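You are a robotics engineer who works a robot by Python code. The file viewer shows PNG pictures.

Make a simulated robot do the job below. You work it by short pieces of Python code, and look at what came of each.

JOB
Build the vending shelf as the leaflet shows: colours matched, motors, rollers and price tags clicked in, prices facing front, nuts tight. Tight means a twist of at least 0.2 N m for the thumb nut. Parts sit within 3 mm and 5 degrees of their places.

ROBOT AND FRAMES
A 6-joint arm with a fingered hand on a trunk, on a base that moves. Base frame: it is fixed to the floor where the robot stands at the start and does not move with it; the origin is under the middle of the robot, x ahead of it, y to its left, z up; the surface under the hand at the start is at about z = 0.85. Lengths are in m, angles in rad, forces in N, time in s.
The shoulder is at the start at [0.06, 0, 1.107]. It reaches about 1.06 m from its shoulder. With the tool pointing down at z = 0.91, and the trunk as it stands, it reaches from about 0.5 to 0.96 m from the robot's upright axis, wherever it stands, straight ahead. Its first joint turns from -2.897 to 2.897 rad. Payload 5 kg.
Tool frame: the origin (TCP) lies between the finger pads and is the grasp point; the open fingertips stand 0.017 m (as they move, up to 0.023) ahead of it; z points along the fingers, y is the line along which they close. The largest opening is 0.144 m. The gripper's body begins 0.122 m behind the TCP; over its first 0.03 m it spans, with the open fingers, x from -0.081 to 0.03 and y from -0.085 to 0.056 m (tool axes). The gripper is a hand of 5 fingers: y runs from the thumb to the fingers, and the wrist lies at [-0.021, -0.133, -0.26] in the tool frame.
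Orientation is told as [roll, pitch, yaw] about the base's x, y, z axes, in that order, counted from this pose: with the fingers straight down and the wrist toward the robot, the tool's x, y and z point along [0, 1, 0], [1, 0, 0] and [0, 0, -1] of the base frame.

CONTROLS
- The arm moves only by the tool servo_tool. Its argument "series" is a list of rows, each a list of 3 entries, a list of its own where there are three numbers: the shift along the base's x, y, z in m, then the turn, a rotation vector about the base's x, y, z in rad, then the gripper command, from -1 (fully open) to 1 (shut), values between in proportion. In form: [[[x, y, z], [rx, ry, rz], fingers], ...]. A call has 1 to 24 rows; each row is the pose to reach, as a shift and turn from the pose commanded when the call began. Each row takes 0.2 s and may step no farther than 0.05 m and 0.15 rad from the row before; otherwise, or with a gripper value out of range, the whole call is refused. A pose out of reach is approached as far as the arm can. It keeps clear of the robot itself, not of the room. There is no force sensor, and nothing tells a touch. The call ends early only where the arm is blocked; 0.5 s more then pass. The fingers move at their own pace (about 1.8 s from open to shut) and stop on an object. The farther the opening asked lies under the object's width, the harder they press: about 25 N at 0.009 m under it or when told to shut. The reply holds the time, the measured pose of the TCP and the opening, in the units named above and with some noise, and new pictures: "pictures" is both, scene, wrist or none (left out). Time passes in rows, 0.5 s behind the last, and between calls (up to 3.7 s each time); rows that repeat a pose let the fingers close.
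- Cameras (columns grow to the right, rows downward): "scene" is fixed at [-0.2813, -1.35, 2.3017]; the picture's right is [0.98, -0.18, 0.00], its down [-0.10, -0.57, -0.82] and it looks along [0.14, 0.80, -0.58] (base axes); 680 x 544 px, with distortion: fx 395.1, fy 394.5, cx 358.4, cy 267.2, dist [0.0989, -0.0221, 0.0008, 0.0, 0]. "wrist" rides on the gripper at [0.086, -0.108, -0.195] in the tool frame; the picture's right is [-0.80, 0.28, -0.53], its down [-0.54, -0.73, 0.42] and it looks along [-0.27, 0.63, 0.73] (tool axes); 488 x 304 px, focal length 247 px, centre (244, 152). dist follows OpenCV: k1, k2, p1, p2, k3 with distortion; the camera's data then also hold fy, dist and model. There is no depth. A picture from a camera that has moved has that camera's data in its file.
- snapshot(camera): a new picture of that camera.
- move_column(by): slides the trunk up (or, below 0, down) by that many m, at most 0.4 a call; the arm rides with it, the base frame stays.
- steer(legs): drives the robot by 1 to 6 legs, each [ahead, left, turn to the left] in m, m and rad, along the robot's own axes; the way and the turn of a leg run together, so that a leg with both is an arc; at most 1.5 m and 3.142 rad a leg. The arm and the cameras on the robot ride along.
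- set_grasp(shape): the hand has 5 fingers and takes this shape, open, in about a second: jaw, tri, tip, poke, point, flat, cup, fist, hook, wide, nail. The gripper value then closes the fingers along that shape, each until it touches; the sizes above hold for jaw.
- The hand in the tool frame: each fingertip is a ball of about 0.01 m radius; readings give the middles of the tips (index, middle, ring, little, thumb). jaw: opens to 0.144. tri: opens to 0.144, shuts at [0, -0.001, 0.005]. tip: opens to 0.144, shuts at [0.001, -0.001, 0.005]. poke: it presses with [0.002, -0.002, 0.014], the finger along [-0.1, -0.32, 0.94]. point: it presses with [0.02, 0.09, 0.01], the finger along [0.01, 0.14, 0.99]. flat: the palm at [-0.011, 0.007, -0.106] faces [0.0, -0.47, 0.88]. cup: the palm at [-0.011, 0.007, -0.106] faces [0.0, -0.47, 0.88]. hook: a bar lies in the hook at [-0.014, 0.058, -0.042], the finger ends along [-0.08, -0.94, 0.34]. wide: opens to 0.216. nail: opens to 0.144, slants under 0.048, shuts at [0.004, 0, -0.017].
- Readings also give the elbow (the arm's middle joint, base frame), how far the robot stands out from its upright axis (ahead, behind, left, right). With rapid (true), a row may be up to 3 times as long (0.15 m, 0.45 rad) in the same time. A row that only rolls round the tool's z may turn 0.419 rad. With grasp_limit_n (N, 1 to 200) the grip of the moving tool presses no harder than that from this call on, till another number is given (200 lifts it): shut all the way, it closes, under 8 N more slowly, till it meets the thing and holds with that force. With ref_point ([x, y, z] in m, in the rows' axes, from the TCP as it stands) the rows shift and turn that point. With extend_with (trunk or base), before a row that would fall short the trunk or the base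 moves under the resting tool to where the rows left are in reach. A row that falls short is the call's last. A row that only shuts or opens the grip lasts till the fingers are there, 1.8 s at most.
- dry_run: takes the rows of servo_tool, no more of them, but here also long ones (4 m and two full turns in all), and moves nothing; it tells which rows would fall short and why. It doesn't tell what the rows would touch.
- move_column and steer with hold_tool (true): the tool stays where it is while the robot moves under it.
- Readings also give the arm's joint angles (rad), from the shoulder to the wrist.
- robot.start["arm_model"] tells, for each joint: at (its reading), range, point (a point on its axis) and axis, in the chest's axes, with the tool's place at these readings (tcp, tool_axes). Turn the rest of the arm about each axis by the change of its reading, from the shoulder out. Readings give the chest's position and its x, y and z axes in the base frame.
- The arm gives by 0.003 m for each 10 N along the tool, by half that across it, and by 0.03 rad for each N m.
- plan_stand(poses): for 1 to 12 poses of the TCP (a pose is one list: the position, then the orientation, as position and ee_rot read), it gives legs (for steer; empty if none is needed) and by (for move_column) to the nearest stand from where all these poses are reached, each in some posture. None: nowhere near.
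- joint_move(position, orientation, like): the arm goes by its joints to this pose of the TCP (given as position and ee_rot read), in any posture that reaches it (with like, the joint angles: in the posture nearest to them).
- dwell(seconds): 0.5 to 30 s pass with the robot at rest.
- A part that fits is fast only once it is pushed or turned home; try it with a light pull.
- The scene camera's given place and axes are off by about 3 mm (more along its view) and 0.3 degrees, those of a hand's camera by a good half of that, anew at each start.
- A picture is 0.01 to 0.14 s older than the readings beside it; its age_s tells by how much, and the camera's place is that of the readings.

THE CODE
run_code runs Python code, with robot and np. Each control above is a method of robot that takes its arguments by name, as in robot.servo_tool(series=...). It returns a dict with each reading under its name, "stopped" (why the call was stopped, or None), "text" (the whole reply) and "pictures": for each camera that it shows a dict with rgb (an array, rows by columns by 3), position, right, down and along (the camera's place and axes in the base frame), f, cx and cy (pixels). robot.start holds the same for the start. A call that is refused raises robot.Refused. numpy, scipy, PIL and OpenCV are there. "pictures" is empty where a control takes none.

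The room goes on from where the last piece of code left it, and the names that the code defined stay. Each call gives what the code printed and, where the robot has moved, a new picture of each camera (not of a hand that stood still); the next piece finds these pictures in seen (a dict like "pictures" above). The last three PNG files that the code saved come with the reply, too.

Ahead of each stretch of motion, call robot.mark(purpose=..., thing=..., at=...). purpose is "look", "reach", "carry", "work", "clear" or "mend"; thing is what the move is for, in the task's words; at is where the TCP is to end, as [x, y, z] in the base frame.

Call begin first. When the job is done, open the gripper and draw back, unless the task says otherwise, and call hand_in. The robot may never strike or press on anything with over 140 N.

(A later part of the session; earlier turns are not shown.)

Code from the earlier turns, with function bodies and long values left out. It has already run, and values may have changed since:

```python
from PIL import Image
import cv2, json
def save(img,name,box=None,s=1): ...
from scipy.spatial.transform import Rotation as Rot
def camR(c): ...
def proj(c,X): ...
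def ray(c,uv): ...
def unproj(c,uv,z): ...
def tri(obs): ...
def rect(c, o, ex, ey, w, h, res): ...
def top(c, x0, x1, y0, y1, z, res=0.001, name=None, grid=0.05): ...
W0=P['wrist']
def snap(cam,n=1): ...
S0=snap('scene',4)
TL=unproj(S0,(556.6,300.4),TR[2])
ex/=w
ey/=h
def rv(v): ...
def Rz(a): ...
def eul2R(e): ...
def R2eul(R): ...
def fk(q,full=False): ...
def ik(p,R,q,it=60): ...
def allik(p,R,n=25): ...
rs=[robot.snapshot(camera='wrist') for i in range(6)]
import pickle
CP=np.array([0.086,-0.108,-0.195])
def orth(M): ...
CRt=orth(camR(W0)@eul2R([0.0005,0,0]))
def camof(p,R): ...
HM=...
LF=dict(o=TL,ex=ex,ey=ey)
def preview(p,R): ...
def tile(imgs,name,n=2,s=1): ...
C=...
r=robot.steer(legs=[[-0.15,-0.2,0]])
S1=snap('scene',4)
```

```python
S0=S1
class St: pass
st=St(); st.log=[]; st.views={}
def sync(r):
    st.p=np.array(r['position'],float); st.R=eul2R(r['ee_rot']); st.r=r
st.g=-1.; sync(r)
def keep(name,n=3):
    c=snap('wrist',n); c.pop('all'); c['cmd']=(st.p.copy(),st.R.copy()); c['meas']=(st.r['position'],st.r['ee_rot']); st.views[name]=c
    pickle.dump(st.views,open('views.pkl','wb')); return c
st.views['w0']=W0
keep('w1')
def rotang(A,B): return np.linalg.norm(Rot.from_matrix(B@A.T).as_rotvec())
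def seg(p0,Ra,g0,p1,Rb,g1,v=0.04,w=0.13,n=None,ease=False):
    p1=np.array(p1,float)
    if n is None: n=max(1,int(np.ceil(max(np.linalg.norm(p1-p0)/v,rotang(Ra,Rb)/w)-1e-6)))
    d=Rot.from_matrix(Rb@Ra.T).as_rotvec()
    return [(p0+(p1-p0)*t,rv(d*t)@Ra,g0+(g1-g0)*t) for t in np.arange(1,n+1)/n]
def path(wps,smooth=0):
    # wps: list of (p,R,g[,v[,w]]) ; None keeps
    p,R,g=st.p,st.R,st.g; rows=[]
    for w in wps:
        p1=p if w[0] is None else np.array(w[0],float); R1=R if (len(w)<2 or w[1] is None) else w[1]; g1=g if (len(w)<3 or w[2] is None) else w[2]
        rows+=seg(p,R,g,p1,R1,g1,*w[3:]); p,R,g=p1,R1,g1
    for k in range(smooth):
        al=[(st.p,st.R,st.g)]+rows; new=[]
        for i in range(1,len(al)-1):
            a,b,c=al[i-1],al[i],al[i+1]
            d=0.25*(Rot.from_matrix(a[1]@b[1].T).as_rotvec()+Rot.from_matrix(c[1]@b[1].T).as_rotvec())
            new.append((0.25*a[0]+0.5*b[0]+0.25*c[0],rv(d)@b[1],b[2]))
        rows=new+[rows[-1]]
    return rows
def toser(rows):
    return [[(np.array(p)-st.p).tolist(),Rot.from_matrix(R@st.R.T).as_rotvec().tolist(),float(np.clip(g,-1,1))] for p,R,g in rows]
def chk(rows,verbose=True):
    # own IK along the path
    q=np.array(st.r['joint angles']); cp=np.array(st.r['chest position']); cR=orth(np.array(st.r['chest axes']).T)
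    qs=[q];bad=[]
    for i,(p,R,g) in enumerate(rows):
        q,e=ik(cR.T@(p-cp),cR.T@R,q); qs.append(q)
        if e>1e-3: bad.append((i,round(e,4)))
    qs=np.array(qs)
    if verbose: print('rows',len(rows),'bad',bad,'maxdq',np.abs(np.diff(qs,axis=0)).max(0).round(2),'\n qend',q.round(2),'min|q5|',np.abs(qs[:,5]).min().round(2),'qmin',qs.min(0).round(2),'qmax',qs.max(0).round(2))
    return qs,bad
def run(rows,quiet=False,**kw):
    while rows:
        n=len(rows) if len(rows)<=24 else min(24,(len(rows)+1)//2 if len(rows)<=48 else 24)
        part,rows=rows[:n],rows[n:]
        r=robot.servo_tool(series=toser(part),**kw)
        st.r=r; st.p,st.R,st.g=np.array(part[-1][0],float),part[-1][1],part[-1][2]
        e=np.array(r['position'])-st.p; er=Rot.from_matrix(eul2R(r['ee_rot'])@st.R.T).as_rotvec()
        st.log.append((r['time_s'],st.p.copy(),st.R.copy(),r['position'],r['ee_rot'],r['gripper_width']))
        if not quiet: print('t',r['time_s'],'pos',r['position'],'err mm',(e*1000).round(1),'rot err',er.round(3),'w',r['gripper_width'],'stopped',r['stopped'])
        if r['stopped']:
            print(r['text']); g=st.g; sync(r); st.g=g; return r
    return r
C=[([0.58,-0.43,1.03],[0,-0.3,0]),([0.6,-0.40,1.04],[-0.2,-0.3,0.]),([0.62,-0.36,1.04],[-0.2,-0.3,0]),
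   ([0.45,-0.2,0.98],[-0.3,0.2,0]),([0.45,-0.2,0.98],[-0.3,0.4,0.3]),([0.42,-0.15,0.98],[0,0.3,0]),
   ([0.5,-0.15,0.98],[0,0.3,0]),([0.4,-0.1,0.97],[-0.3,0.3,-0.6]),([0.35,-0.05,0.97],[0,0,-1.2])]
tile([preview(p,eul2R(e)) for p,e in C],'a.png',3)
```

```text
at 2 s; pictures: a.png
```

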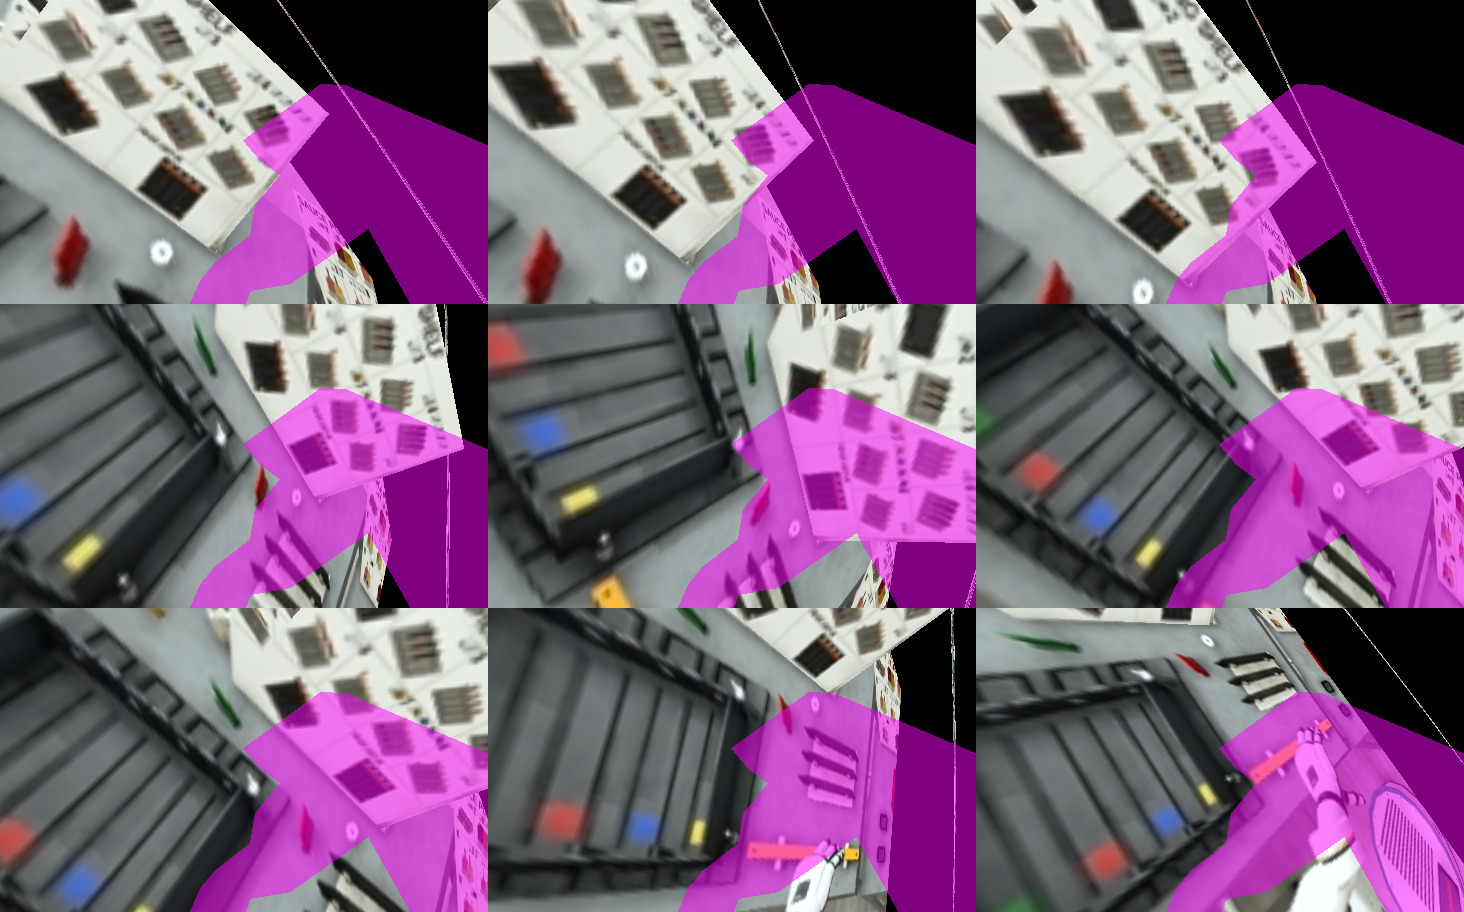

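```python
rows=path([([0.40,-0.14,0.99],eul2R([0,0.3,0]),None,0.048)])
qs,_=chk(rows); print(qs[:,[0,1,3,4,5,6]].round(2))
rows=path([([0.40,-0.14,0.99],eul2R([-0.2,0.25,-0.2]),None,0.048),([0.56,-0.14,1.0],eul2R([-0.2,0.25,-0.2]),None,0.048),([0.61,-0.37,1.04],eul2R([-0.2,-0.3,0]),None,0.048)])
qs,_=chk(rows); print(qs[:,[0,1,3,4,5,6]].round(2))
C=[([0.38,-0.14,0.99],[-0.2,0.25,-0.2]),([0.56,-0.14,1.0],[-0.2,0.25,-0.2]),([0.60,-0.15,0.98],[-0.2,0.35,-0.2]),([0.61,-0.37,1.04],[-0.2,-0.3,0])]
tile([preview(p,eul2R(e)) for p,e in C],'a.png',2)
```

```text
rows 13 bad [] maxdq [0.15 0.09 0.   0.1  0.09 0.08 0.21] 
 qend [-0.09  0.09  0.    2.02 -0.25  0.8  -0.09] min|q5| 0.75 qmin [-0.09 -0.29  0.    1.93 -0.25  0.75 -2.13] qmax [ 1.44  0.09  0.    2.33  0.34  1.38 -0.09]
[[ 1.44  0.06  1.93  0.32  1.38 -2.13]
 [ 1.37 -0.03  2.03  0.33  1.3  -2.04]
 [ 1.27 -0.1   2.12  0.34  1.23 -1.93]
 [ 1.16 -0.17  2.19  0.34  1.15 -1.81]
 [ 1.04 -0.23  2.25  0.32  1.07 -1.66]
 [ 0.91 -0.27  2.3   0.3   0.99 -1.49]
 [ 0.76 -0.29  2.32  0.25  0.92 -1.3 ]
 [ 0.61 -0.28  2.33  0.19  0.85 -1.1 ]
 [ 0.47 -0.26  2.32  0.11  0.8  -0.89]
 [ 0.33 -0.22  2.29  0.03  0.77 -0.68]
 [ 0.2  -0.16  2.25 -0.06  0.75 -0.49]
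 [ 0.09 -0.08  2.19 -0.14  0.75 -0.33]
 [-0.01 -0.    2.11 -0.2   0.77 -0.2 ]
 [-0.09  0.09  2.02 -0.25  0.8  -0.09]]
rows 22 bad [] maxdq [0.17 0.11 0.   0.17 1.17 0.21 1.17] 
 qend [ 0.27  0.32  0.    1.81  0.84  0.1  -1.17] min|q5| 0.1 qmin [-0.24 -0.36  0.    1.43 -0.69  0.1  -2.13] qmax [1.44 0.51 0.   2.39 0.84 1.38 0.4 ]
[[ 1.44  0.06  1.93  0.32  1.38 -2.13]
 [ 1.37 -0.04  2.05  0.34  1.28 -2.03]
 [ 1.27 -0.13  2.15  0.36  1.18 -1.91]
 [ 1.15 -0.21  2.23  0.36  1.07 -1.77]
 [ 1.02 -0.28  2.3   0.34  0.97 -1.59]
 [ 0.87 -0.33  2.35  0.28  0.87 -1.37]
 [ 0.7  -0.36  2.38  0.18  0.78 -1.1 ]
 [ 0.53 -0.36  2.39  0.04  0.72 -0.8 ]
 [ 0.36 -0.33  2.38 -0.14  0.69 -0.5 ]
 [ 0.2  -0.27  2.34 -0.31  0.69 -0.21]
 [ 0.06 -0.19  2.29 -0.45  0.72  0.02]
 [-0.06 -0.1   2.21 -0.56  0.77  0.19]
 [-0.15 -0.    2.12 -0.64  0.83  0.32]
 [-0.24  0.1   2.02 -0.69  0.9   0.4 ]
 [-0.22  0.2   1.89 -0.68  0.92  0.35]
 [-0.2   0.3   1.75 -0.67  0.96  0.3 ]
 [-0.19  0.4   1.6  -0.66  1.01  0.24]
 [-0.18  0.51  1.43 -0.66  1.07  0.18]
 [-0.1   0.43  1.55 -0.64  0.86  0.21]
 [-0.02  0.37  1.65 -0.6   0.65  0.21]
 [ 0.07  0.33  1.73 -0.53  0.44  0.17]
 [ 0.17  0.31  1.78 -0.33  0.24  0.  ]
 [ 0.27  0.32  1.81  0.84  0.1  -1.17]]
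at 2 s; pictures: a.png
```

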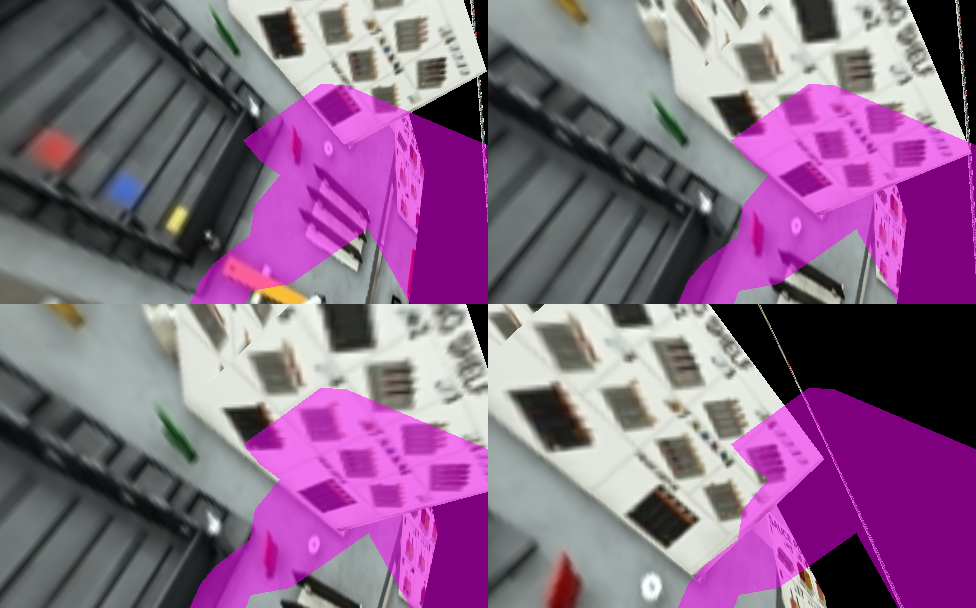

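```python
def ikpos(p,R,n=8):
    s=[k for k in allik(p,R,n) if k[5]>0 and abs(k[4])<2.0]
    return s[0] if s else None
for dz in [0,-0.15,-0.3]:
    print('dz',dz)
    for yaw in [0,-1.57,1.57]:
        out=[]
        for rr in [0.45,0.5,0.55,0.6,0.7,0.8,0.85,0.9,0.95,1.0]:
            q,e=ik(np.array([rr,0,0.89-1.1075-dz]),eul2R([0,0,yaw]),[0,0.3,0,2,-0.5*abs(yaw)*(yaw<0),0.8,-yaw*1.3],150)
            out.append('%.2f:%s'%(rr,('%.2f/%.2f'%(q[5],q[6]) if e<1e-4 else '--')))
        print(yaw,'  '.join(out))
```

```text
dz 0
0 0.45:--  0.50:-0.06/1.00  0.55:0.04/-1.64  0.60:0.06/-0.77  0.70:0.17/-0.26  0.80:0.35/-0.19  0.85:0.46/-0.19  0.90:0.61/-0.21  0.95:0.86/-0.27  1.00:--
-1.57 0.45:1.23/2.06  0.50:1.25/2.00  0.55:1.29/1.93  0.60:1.33/1.85  0.70:1.46/1.67  0.80:1.70/1.39  0.85:--  0.90:--  0.95:--  1.00:--
1.57 0.45:1.25/-2.70  0.50:1.28/-2.66  0.55:1.33/-2.61  0.60:1.38/-2.57  0.70:1.54/-2.48  0.80:--  0.85:--  0.90:--  0.95:--  1.00:--
dz -0.15
0 0.45:0.57/-0.31  0.50:0.52/-0.28  0.55:0.49/-0.26  0.60:0.49/-0.24  0.70:0.55/-0.23  0.80:0.69/-0.24  0.85:0.79/-0.26  0.90:0.95/-0.29  0.95:--  1.00:--
-1.57 0.45:1.63/1.65  0.50:1.62/1.62  0.55:1.62/1.58  0.60:1.65/1.52  0.70:1.76/1.37  0.80:2.06/1.02  0.85:--  0.90:--  0.95:--  1.00:--
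1.57 0.45:1.62/-2.60  0.50:1.62/-2.56  0.55:1.65/-2.52  0.60:1.69/-2.49  0.70:1.85/-2.44  0.80:--  0.85:--  0.90:--  0.95:--  1.00:--
dz -0.3
0 0.45:1.04/-0.39  0.50:0.98/-0.36  0.55:0.94/-0.34  0.60:0.93/-0.32  0.70:0.97/-0.32  0.80:1.10/-0.34  0.85:1.25/-0.39  0.90:--  0.95:--  1.00:--
-1.57 0.45:2.06/1.23  0.50:2.03/1.21  0.55:2.02/1.18  0.60:2.04/1.13  0.70:2.18/0.93  0.80:--  0.85:--  0.90:--  0.95:--  1.00:--
1.57 0.45:2.03/-2.58  0.50:2.02/-2.54  0.55:2.04/-2.51  0.60:2.08/-2.48  0.70:2.37/-2.49  0.80:--  0.85:--  0.90:--  0.95:--  1.00:--
at 2 s; pictures: none, as the robot has not moved
```

```python
robot.mark(purpose="look",thing="tray slots for the dividers",at=[0.38,-0.14,0.99])
r=robot.move_column(by=-0.15,hold_tool=True); print(r['text']); sync(r)
rows=path([([0.38,-0.14,0.99],eul2R([-0.2,0.25,-0.2]),-0.2,0.048)])
qs,bad=chk(rows)
if not bad:
    r=run(rows); print(r['text'])
    c=keep('t1'); save(c['rgb'],'a.png',None,3)
    print(c['position'],camof(st.p,st.R)['position'],camof(np.array(r['position']),eul2R(r['ee_rot']))['position'])
```

```text
time_s: 4.9
position: [0.0966, -0.6265, 1.0668]
ee_rot: [0.002, 0.001, -0.007]
gripper_width: 0.1437
shape: jaw
fingertips: [[0.0094, 0.0813, 0.0042], [-0.0161, 0.0817, 0.0065], [-0.0395, 0.0828, -0.0009], [-0.0608, 0.08, -0.0253], [-0.0002, -0.083, 0.003]]
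joint angles: [1.443, -0.005, 0.0, 1.637, 0.112, 1.738, -2.04]
elbow: [-0.0885, -0.2363, 1.3153]
trunk travel left (down, up): [-0.366, 0.224]
robot x, y, heading: [-0.1513, -0.2007, -0.007]
stands out: [0.358, 0.319, 0.319, 0.514]
chest position: [-0.1505, -0.2008, 0.9592]
chest axes: [[1.0, -0.006, 0.0001], [0.006, 1.0, 0.0007], [-0.0001, -0.0007, 1.0]]
rows 12 bad [] maxdq [0.19 0.11 0.   0.13 0.13 0.1  0.25] 
 qend [-0.25 -0.07  0.    1.83 -0.72  1.3   0.11] min|q5| 1.15 qmin [-0.25 -0.47  0.    1.64 -0.72  1.15 -2.04] qmax [ 1.44 -0.    0.    2.11  0.13  1.74  0.11]
t 6.3 pos [0.2073, -0.4332, 1.0347] err mm [-172.7 -293.2   44.7] rot err [ 0.099 -0.156  0.101] w 0.1275 stopped None
time_s: 6.3
position: [0.2073, -0.4332, 1.0347]
ee_rot: [-0.079, 0.109, -0.077]
gripper_width: 0.1275
shape: jaw
fingertips: [[0.0082, 0.0774, 0.0055], [-0.0155, 0.0703, 0.0048], [-0.0394, 0.0706, 0.0], [-0.061, 0.071, -0.0217], [-0.0003, -0.073, 0.0048]]
joint angles: [0.853, -0.438, 0.0, 2.073, 0.009, 1.285, -1.272]
elbow: [-0.1647, -0.1159, 1.297]
out of reach, approached as far as the arm can: row 5 (row 5: the arm would meet the robot's body; short by 0.012 m and 0.0 rad)
joints allow a turn about the tool's z of: [0.0, -1.396]
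trunk travel left (down, up): [-0.366, 0.224]
robot x, y, heading: [-0.1514, -0.2008, -0.008]
stands out: [0.47, 0.319, 0.319, 0.319]
chest position: [-0.1514, -0.2006, 0.9595]
chest axes: [[1.0, -0.0061, 0.0], [0.0061, 1.0, 0.0], [0.0, 0.0, 1.0]]
[ 0.1256 -0.3258  1.2334] [ 0.3441 -0.0072  1.1853] [ 0.1284 -0.3257  1.2329]
at 6 s; pictures: scene, wrist, a.png
```

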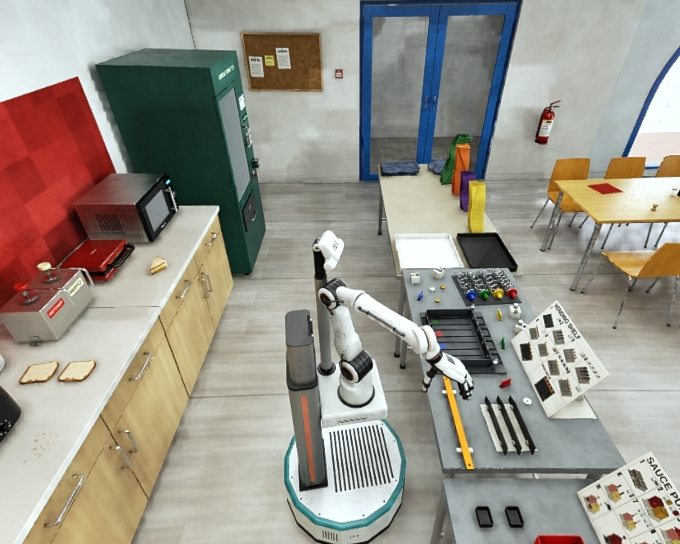

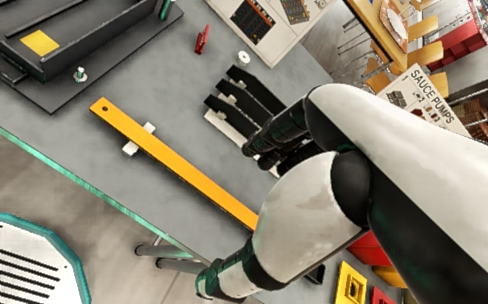

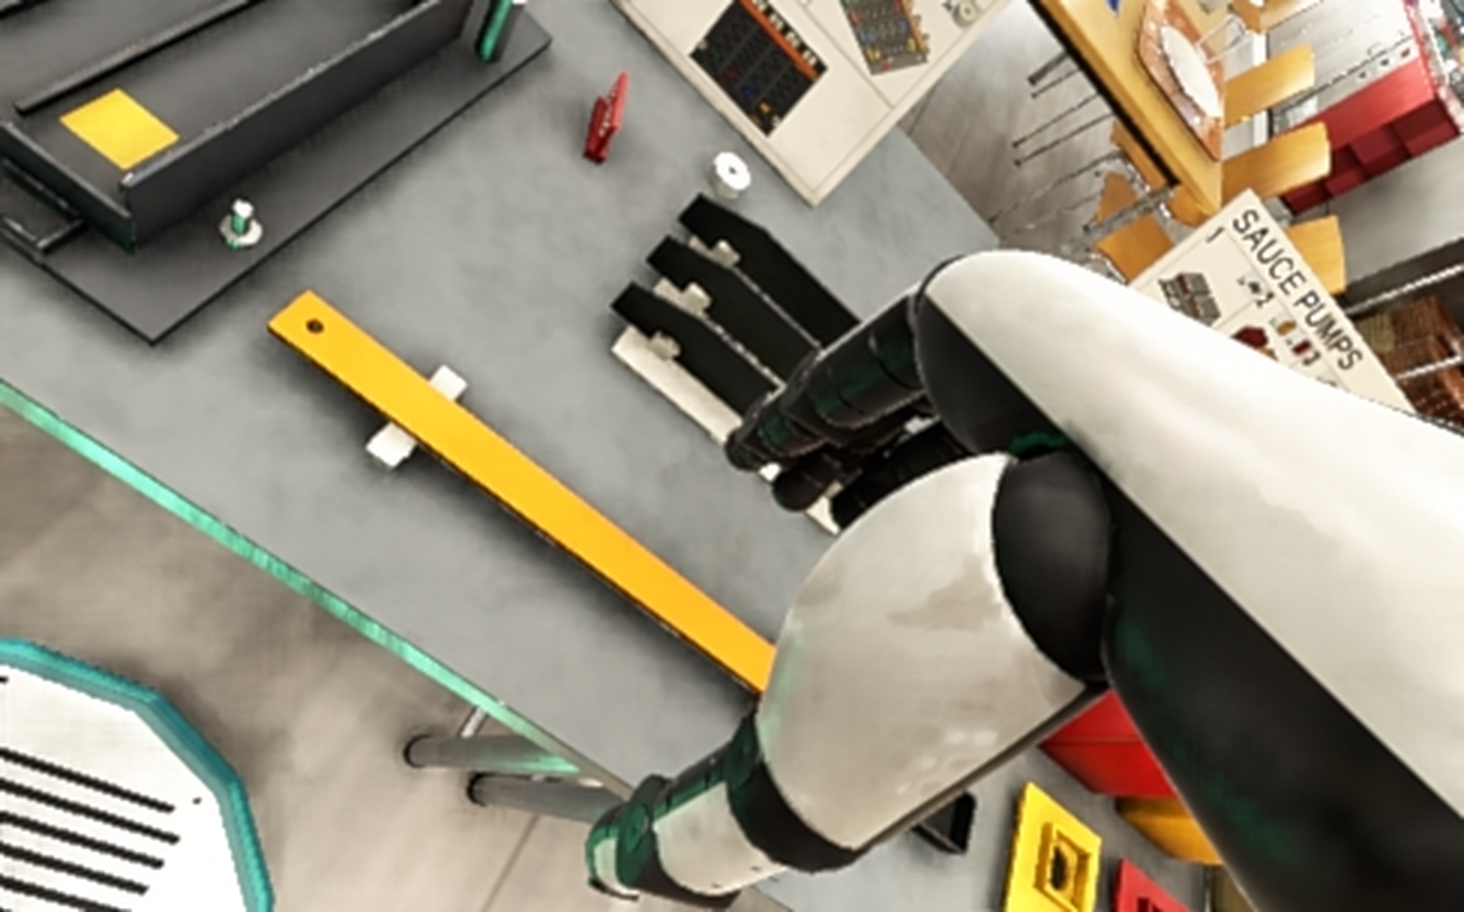

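```python
FT='fingertips at the last pose, as now bent (base frame)'
def cmdpose(n=8):
    F=np.array(st.r['fingertips']); acc=[]
    for i in range(n):
        d=np.array([(i+.5)/n,((i*3)%n+.5)/n,((i*5)%n+.5)/n])*0.001
        r=robot.dry_run(series=[[d.tolist(),[0,0,0],float(st.g)]])
        acc.append(np.array(r[FT])-d)
    A=np.mean(acc,0)
    R=orth((A-A.mean(0)).T@(F-F.mean(0)))
    if np.linalg.det(R)<0: print('det!')
    return A.mean(0)-R@F.mean(0),R,np.abs(A-A.mean(0)-(F-F.mean(0))@R.T).max()
sync(r); st.g=-0.77
p,R,e=cmdpose(); print(p,R2eul(R),e,r['position'],r['ee_rot'])
def dry(rows):
    idx=np.unique(np.round(np.linspace(0,len(rows)-1,min(24,len(rows)))).astype(int))
    d=robot.dry_run(series=toser([rows[i] for i in idx]))
    ok='every row is in reach' in d['text']
    if not ok: print('DRY:',d['text'])
    return ok
def run(rows,quiet=False,force=False,**kw):
    if not force and not dry(rows): raise RuntimeError('dry run failed')
    while rows:
        n=len(rows) if len(rows)<=24 else min(24,(len(rows)+1)//2 if len(rows)<=48 else 24)
        part,rows=rows[:n],rows[n:]
        r=robot.servo_tool(series=toser(part),**kw)
        st.r=r; st.p,st.R,st.g=np.array(part[-1][0],float),part[-1][1],part[-1][2]
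        e=np.array(r['position'])-st.p; er=Rot.from_matrix(eul2R(r['ee_rot'])@st.R.T).as_rotvec()
        st.log.append((r['time_s'],st.p.copy(),st.R.copy(),r['position'],r['ee_rot'],r['gripper_width']))
        if not quiet: print('t',r['time_s'],'pos',r['position'],'err mm',(e*1000).round(1),'rot err',er.round(3),'w',r['gripper_width'],'stopped',r['stopped'])
        if r['stopped'] or 'out of reach' in r['text']:
            print(r['text']); g=st.g; sync(r); st.g=g; raise RuntimeError('stopped')
    return r
rows=path([([0.33,-0.33,1.02],eul2R([-0.13,0.17,-0.13]),-0.6,0.045),([0.40,-0.14,0.99],eul2R([-0.2,0.25,-0.2]),-0.2,0.045)],smooth=2)
chk(rows); print(dry(rows))
```

```text
[ 0.2087 -0.4339  1.0356] [-0.0943  0.1022 -0.076 ] 0.006252059861417178 [0.2073, -0.4332, 1.0347] [-0.079, 0.109, -0.077]
rows 9 bad [] maxdq [0.15 0.08 0.   0.07 0.09 0.07 0.2 ] 
 qend [-0.24 -0.01  0.    1.77 -0.71  1.3   0.1 ] min|q5| 1.13 qmin [-0.24 -0.44  0.    1.77 -0.71  1.13 -1.27] qmax [ 0.85 -0.01  0.    2.07  0.01  1.3   0.1 ]
DRY: would fall short: row 1, 2, 3, 4, 5, 6, 7, 8, 9 (row 1: the arm would meet the robot's body; short by 0.037 m and 0.017 rad; another posture of the arm reaches the last pose; with extend_with the robot looks for a place from which the rows are in reach)
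fingertips at the last pose, as now bent (base frame): [[0.47, -0.148, 0.966], [0.463, -0.17, 0.974], [0.464, -0.192, 0.982], [0.466, -0.21, 1.007], [0.336, -0.129, 1.002]]
False
at 6 s; pictures: scene, wrist
```

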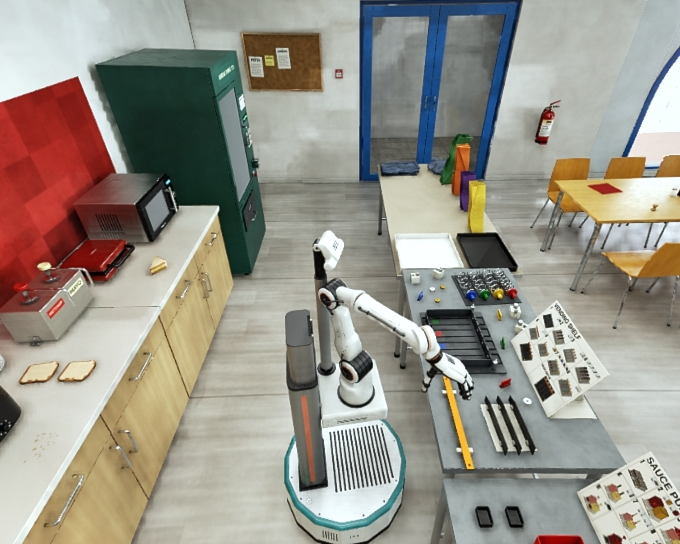

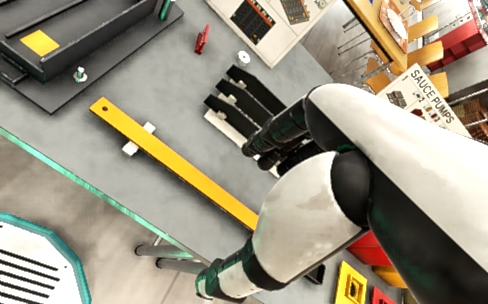

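```python
rows=path([([0.36,-0.44,1.025],eul2R([-0.11,0.14,-0.1]),-0.7,0.045),([0.40,-0.14,0.99],eul2R([-0.2,0.25,-0.2]),-0.2,0.045)],smooth=3)
qs,_=chk(rows); print(qs[:,:2].round(2).T)
r=run(rows); print(r['text'])
c=keep('t2'); save(c['rgb'],'a.png',None,3)
print(c['position'],camof(st.p,st.R)['position'],camof(np.array(r['position']),eul2R(r['ee_rot']))['position'])
```

```text
rows 11 bad [] maxdq [0.12 0.08 0.   0.07 0.09 0.07 0.16] 
 qend [-0.24 -0.01  0.    1.77 -0.71  1.3   0.1 ] min|q5| 1.1 qmin [-0.24 -0.44  0.    1.77 -0.71  1.1  -1.27] qmax [ 0.85 -0.01  0.    2.07  0.01  1.3   0.1 ]
[[ 0.85  0.76  0.68  0.6   0.53  0.43  0.32  0.2   0.08 -0.03 -0.14 -0.24]
 [-0.44 -0.36 -0.27 -0.2  -0.15 -0.14 -0.14 -0.15 -0.14 -0.11 -0.07 -0.01]]
t 9.8 pos [0.4016, -0.1399, 0.9909] err mm [1.6 0.1 0.9] rot err [ 0.001 -0.009  0.   ] w 0.0873 stopped None
time_s: 9.8
position: [0.4016, -0.1399, 0.9909]
ee_rot: [-0.197, 0.241, -0.199]
gripper_width: 0.0873
shape: jaw
fingertips: [[0.0081, 0.0531, 0.0058], [-0.0146, 0.0538, 0.0057], [-0.0386, 0.0536, 0.0001], [-0.0585, 0.0522, -0.0151], [0.0005, -0.0542, 0.0046]]
joint angles: [-0.241, -0.019, 0.0, 1.778, -0.714, 1.285, 0.108]
elbow: [-0.0581, -0.192, 1.3153]
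joints allow a turn about the tool's z of: [1.571, -2.094]
trunk travel left (down, up): [-0.366, 0.224]
robot x, y, heading: [-0.1514, -0.2007, -0.007]
stands out: [0.658, 0.319, 0.319, 0.319]
chest position: [-0.1504, -0.1995, 0.9598]
chest axes: [[1.0, -0.0059, -0.0007], [0.0059, 1.0, -0.0006], [0.0007, 0.0006, 1.0]]
[ 0.3616 -0.005   1.1847] [ 0.3641 -0.0072  1.1853] [ 0.3638 -0.0073  1.186 ]
at 10 s; pictures: scene, wrist, a.png
```

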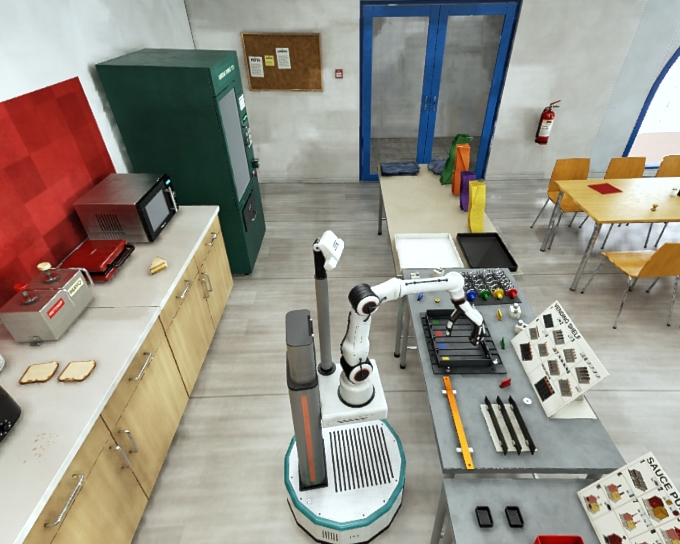

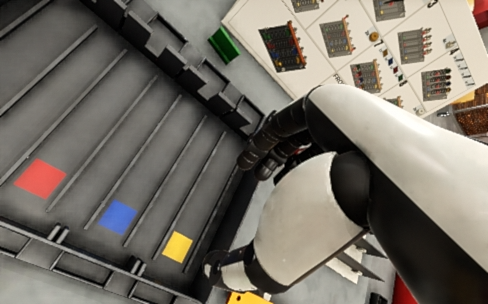

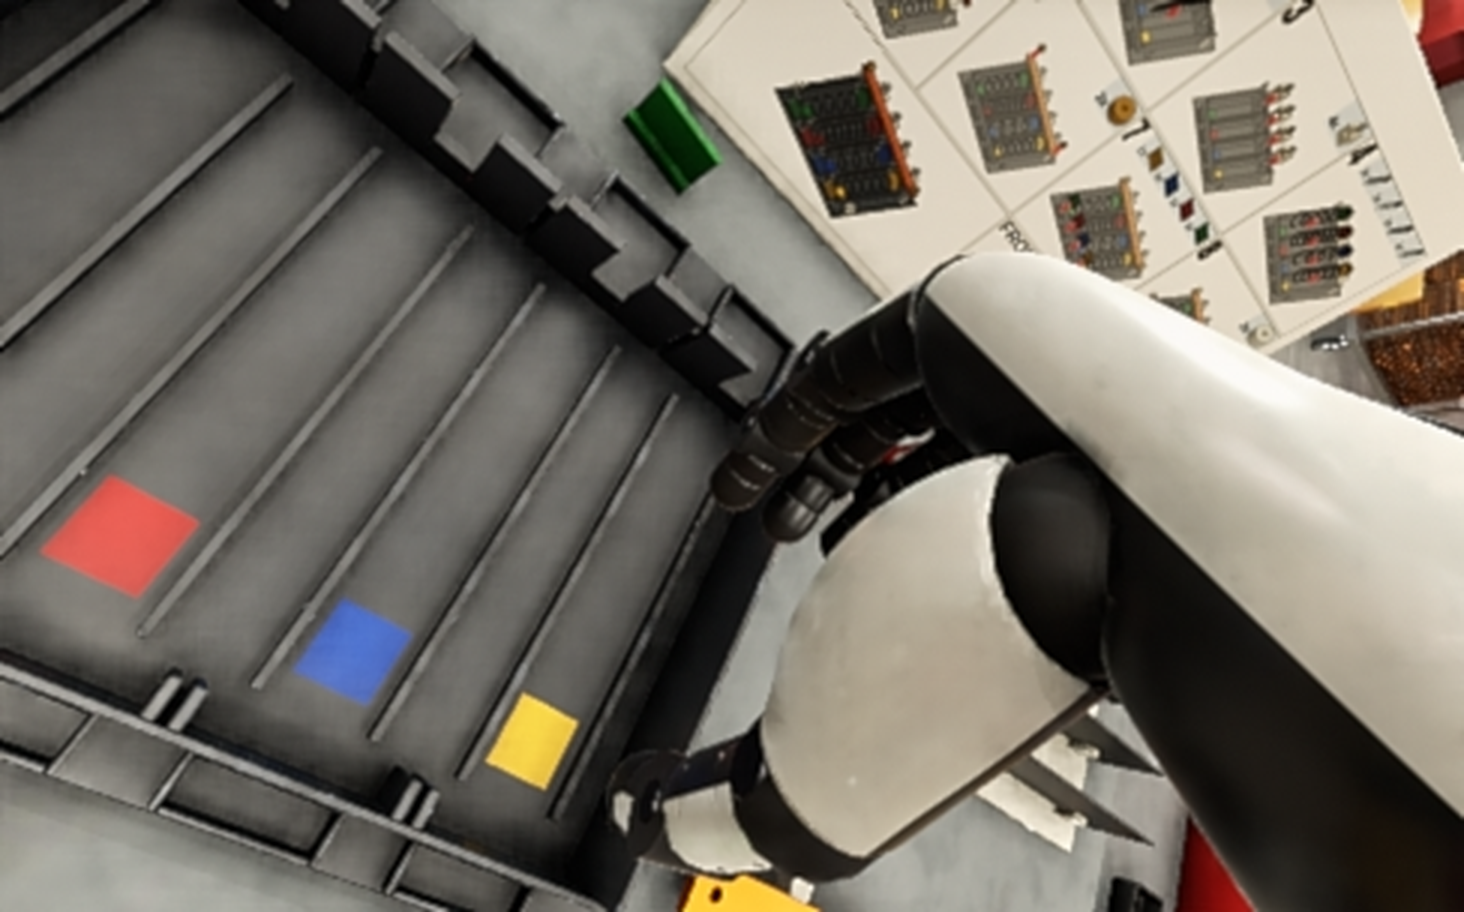

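```python
robot.mark(purpose="look",thing="rear slots and motor pockets of the tray",at=[0.59,-0.13,0.985])
rows=path([([0.59,-0.13,0.985],eul2R([-0.2,0.35,-0.2]),None,0.045)])
chk(rows); r=run(rows)
c=keep('t3'); save(c['rgb'],'a.png',None,3)
print(c['position'],camof(st.p,st.R)['position'],camof(np.array(r['position']),eul2R(r['ee_rot']))['position'])
top(st.views['t2'],0.25,0.68,-0.28,0.15,0.85,0.0004,'b.png',0.05)
top(st.views['t3'],0.35,0.78,-0.25,0.18,0.85,0.0004,'c.png',0.05)
```

```text
rows 5 bad [] maxdq [0.02 0.17 0.   0.27 0.04 0.14 0.1 ] 
 qend [-0.17  0.68  0.    0.83 -0.77  1.68 -0.23] min|q5| 1.28 qmin [-0.24 -0.02  0.    0.83 -0.77  1.28 -0.23] qmax [-0.17  0.68  0.    1.78 -0.7   1.68  0.11]
t 11.2 pos [0.5902, -0.1296, 0.9877] err mm [0.2 0.4 2.7] rot err [ 0.004 -0.001 -0.003] w 0.087 stopped None
[ 0.5743 -0.0006  1.1871] [ 0.5735 -0.0011  1.1855] [ 0.574  -0.0014  1.1887]
at 11 s; pictures: scene, wrist, a.png, b.png, c.png
```

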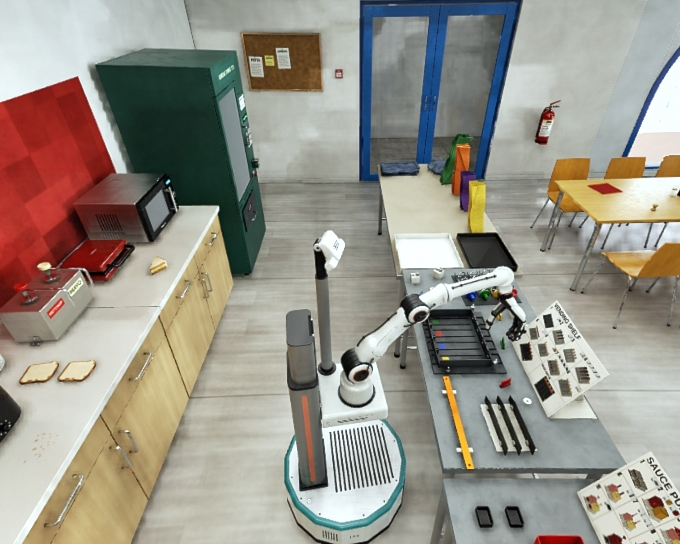

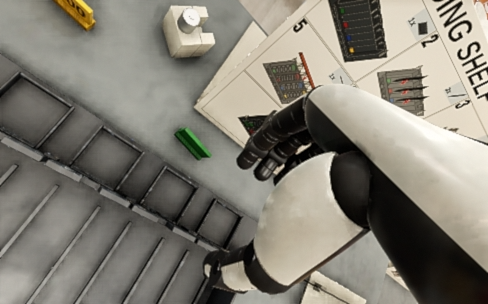

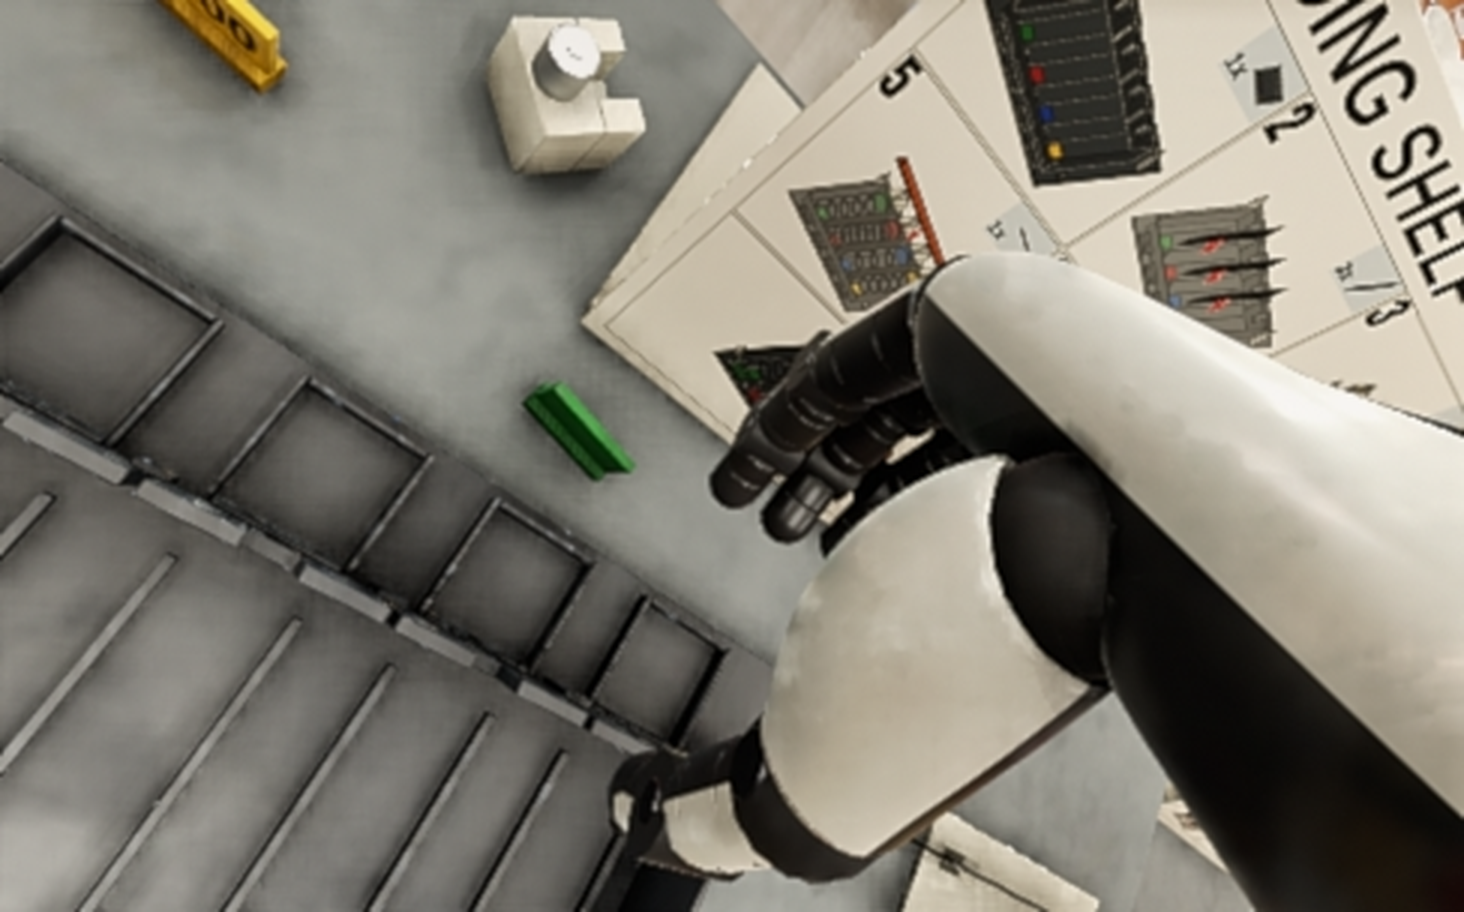

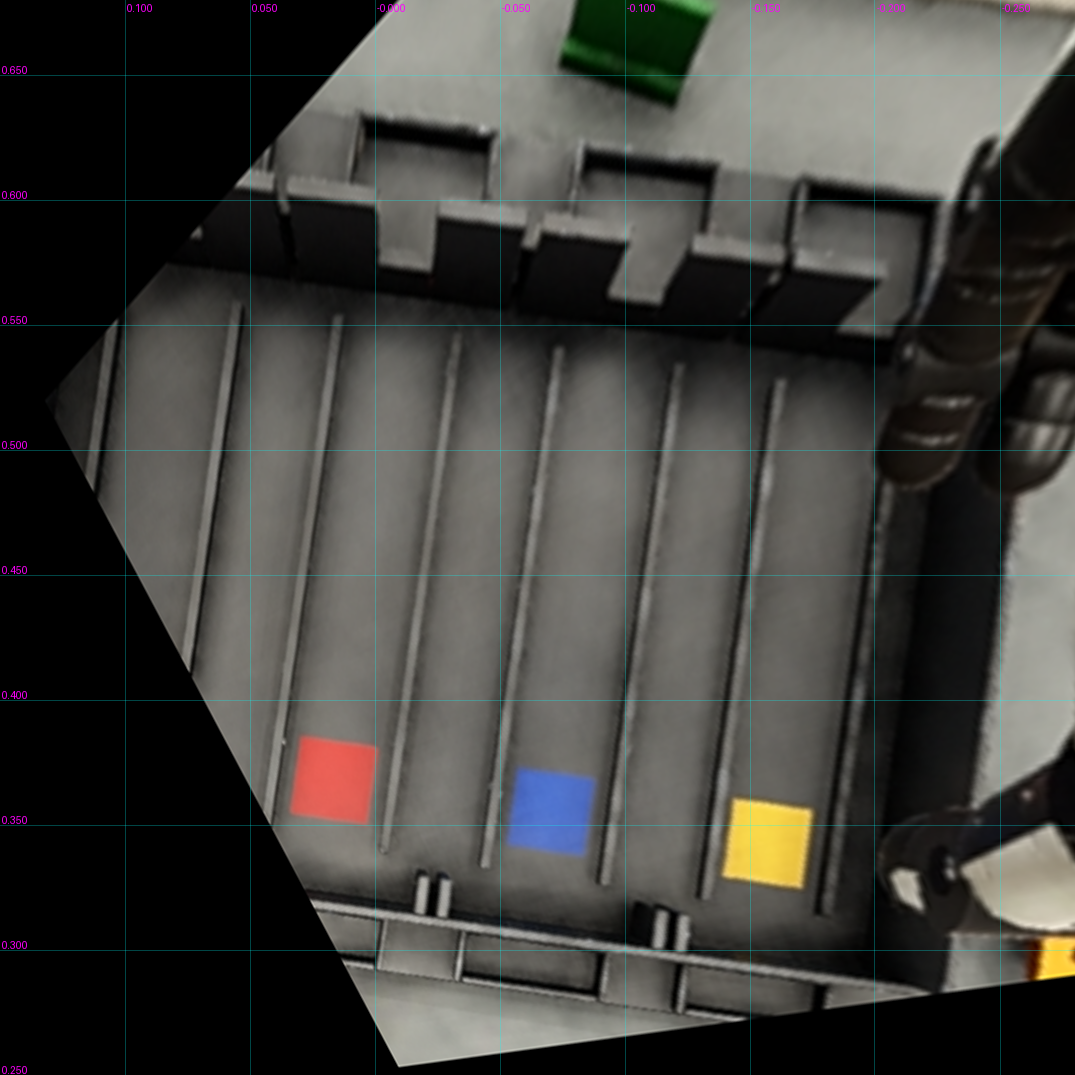

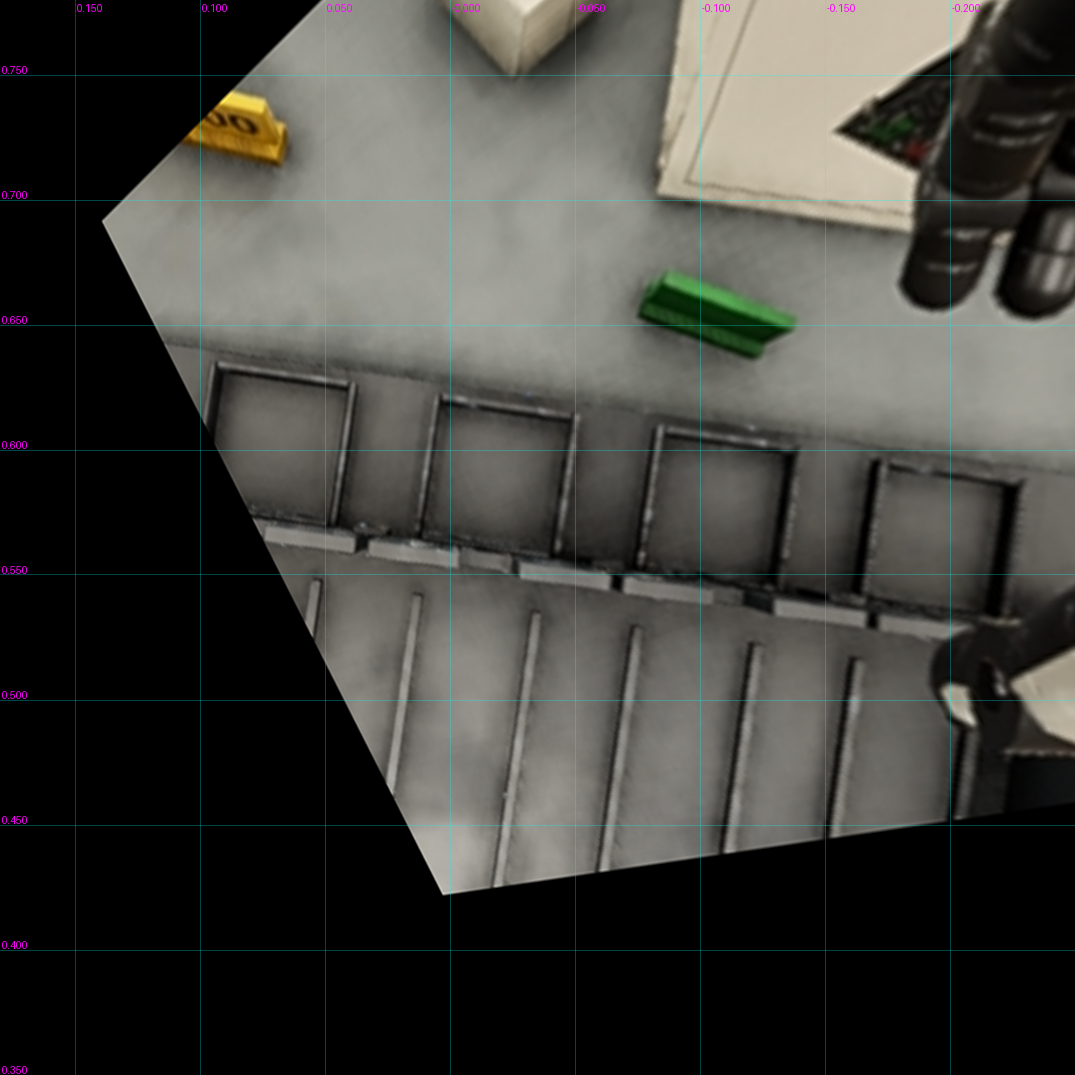

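```python
robot.mark(purpose="look",thing="leaflet",at=[0.63,-0.44,1.01])
rows=path([([0.64,-0.30,1.02],eul2R([-0.2,-0.3,-0.1]),None,0.045,0.14)])
chk(rows); r=run(rows)
c=keep('l1'); save(c['rgb'],'a.png',None,3)
Image.fromarray(rect(c,TL,ex,ey,0.42,0.305,0.0003)).save('b.png')
rows=path([([0.63,-0.47,1.01],eul2R([-0.15,-0.45,-0.1]),None,0.045,0.14)])
chk(rows); r=run(rows)
c=keep('l2')
Image.fromarray(rect(c,TL,ex,ey,0.42,0.305,0.0003)).save('c.png')
```

```text
rows 5 bad [] maxdq [0.06 0.14 0.   0.23 0.08 0.29 0.11] 
 qend [ 0.09  0.25  0.    1.58 -0.55  0.46  0.17] min|q5| 0.46 qmin [-0.17  0.25  0.    0.82 -0.78  0.46 -0.24] qmax [ 0.09  0.68  0.    1.58 -0.55  1.7   0.17]
t 12.7 pos [0.6426, -0.3028, 1.0214] err mm [ 2.6 -2.8  1.4] rot err [ 0.012 -0.002  0.008] w 0.087 stopped None
rows 4 bad [] maxdq [0.09 0.03 0.   0.05 0.47 0.1  0.49] 
 qend [ 0.43  0.3   0.    1.62  0.88  0.26 -1.25] min|q5| 0.23 qmin [ 0.1   0.24  0.    1.56 -0.51  0.23 -1.25] qmax [0.43 0.3  0.   1.63 0.88 0.45 0.13]
t 14.9 pos [0.6316, -0.4691, 1.0119] err mm [1.6 0.9 1.9] rot err [ 0.003 -0.004  0.005] w 0.087 stopped None
at 15 s; pictures: scene, wrist, a.png, b.png, c.png
```

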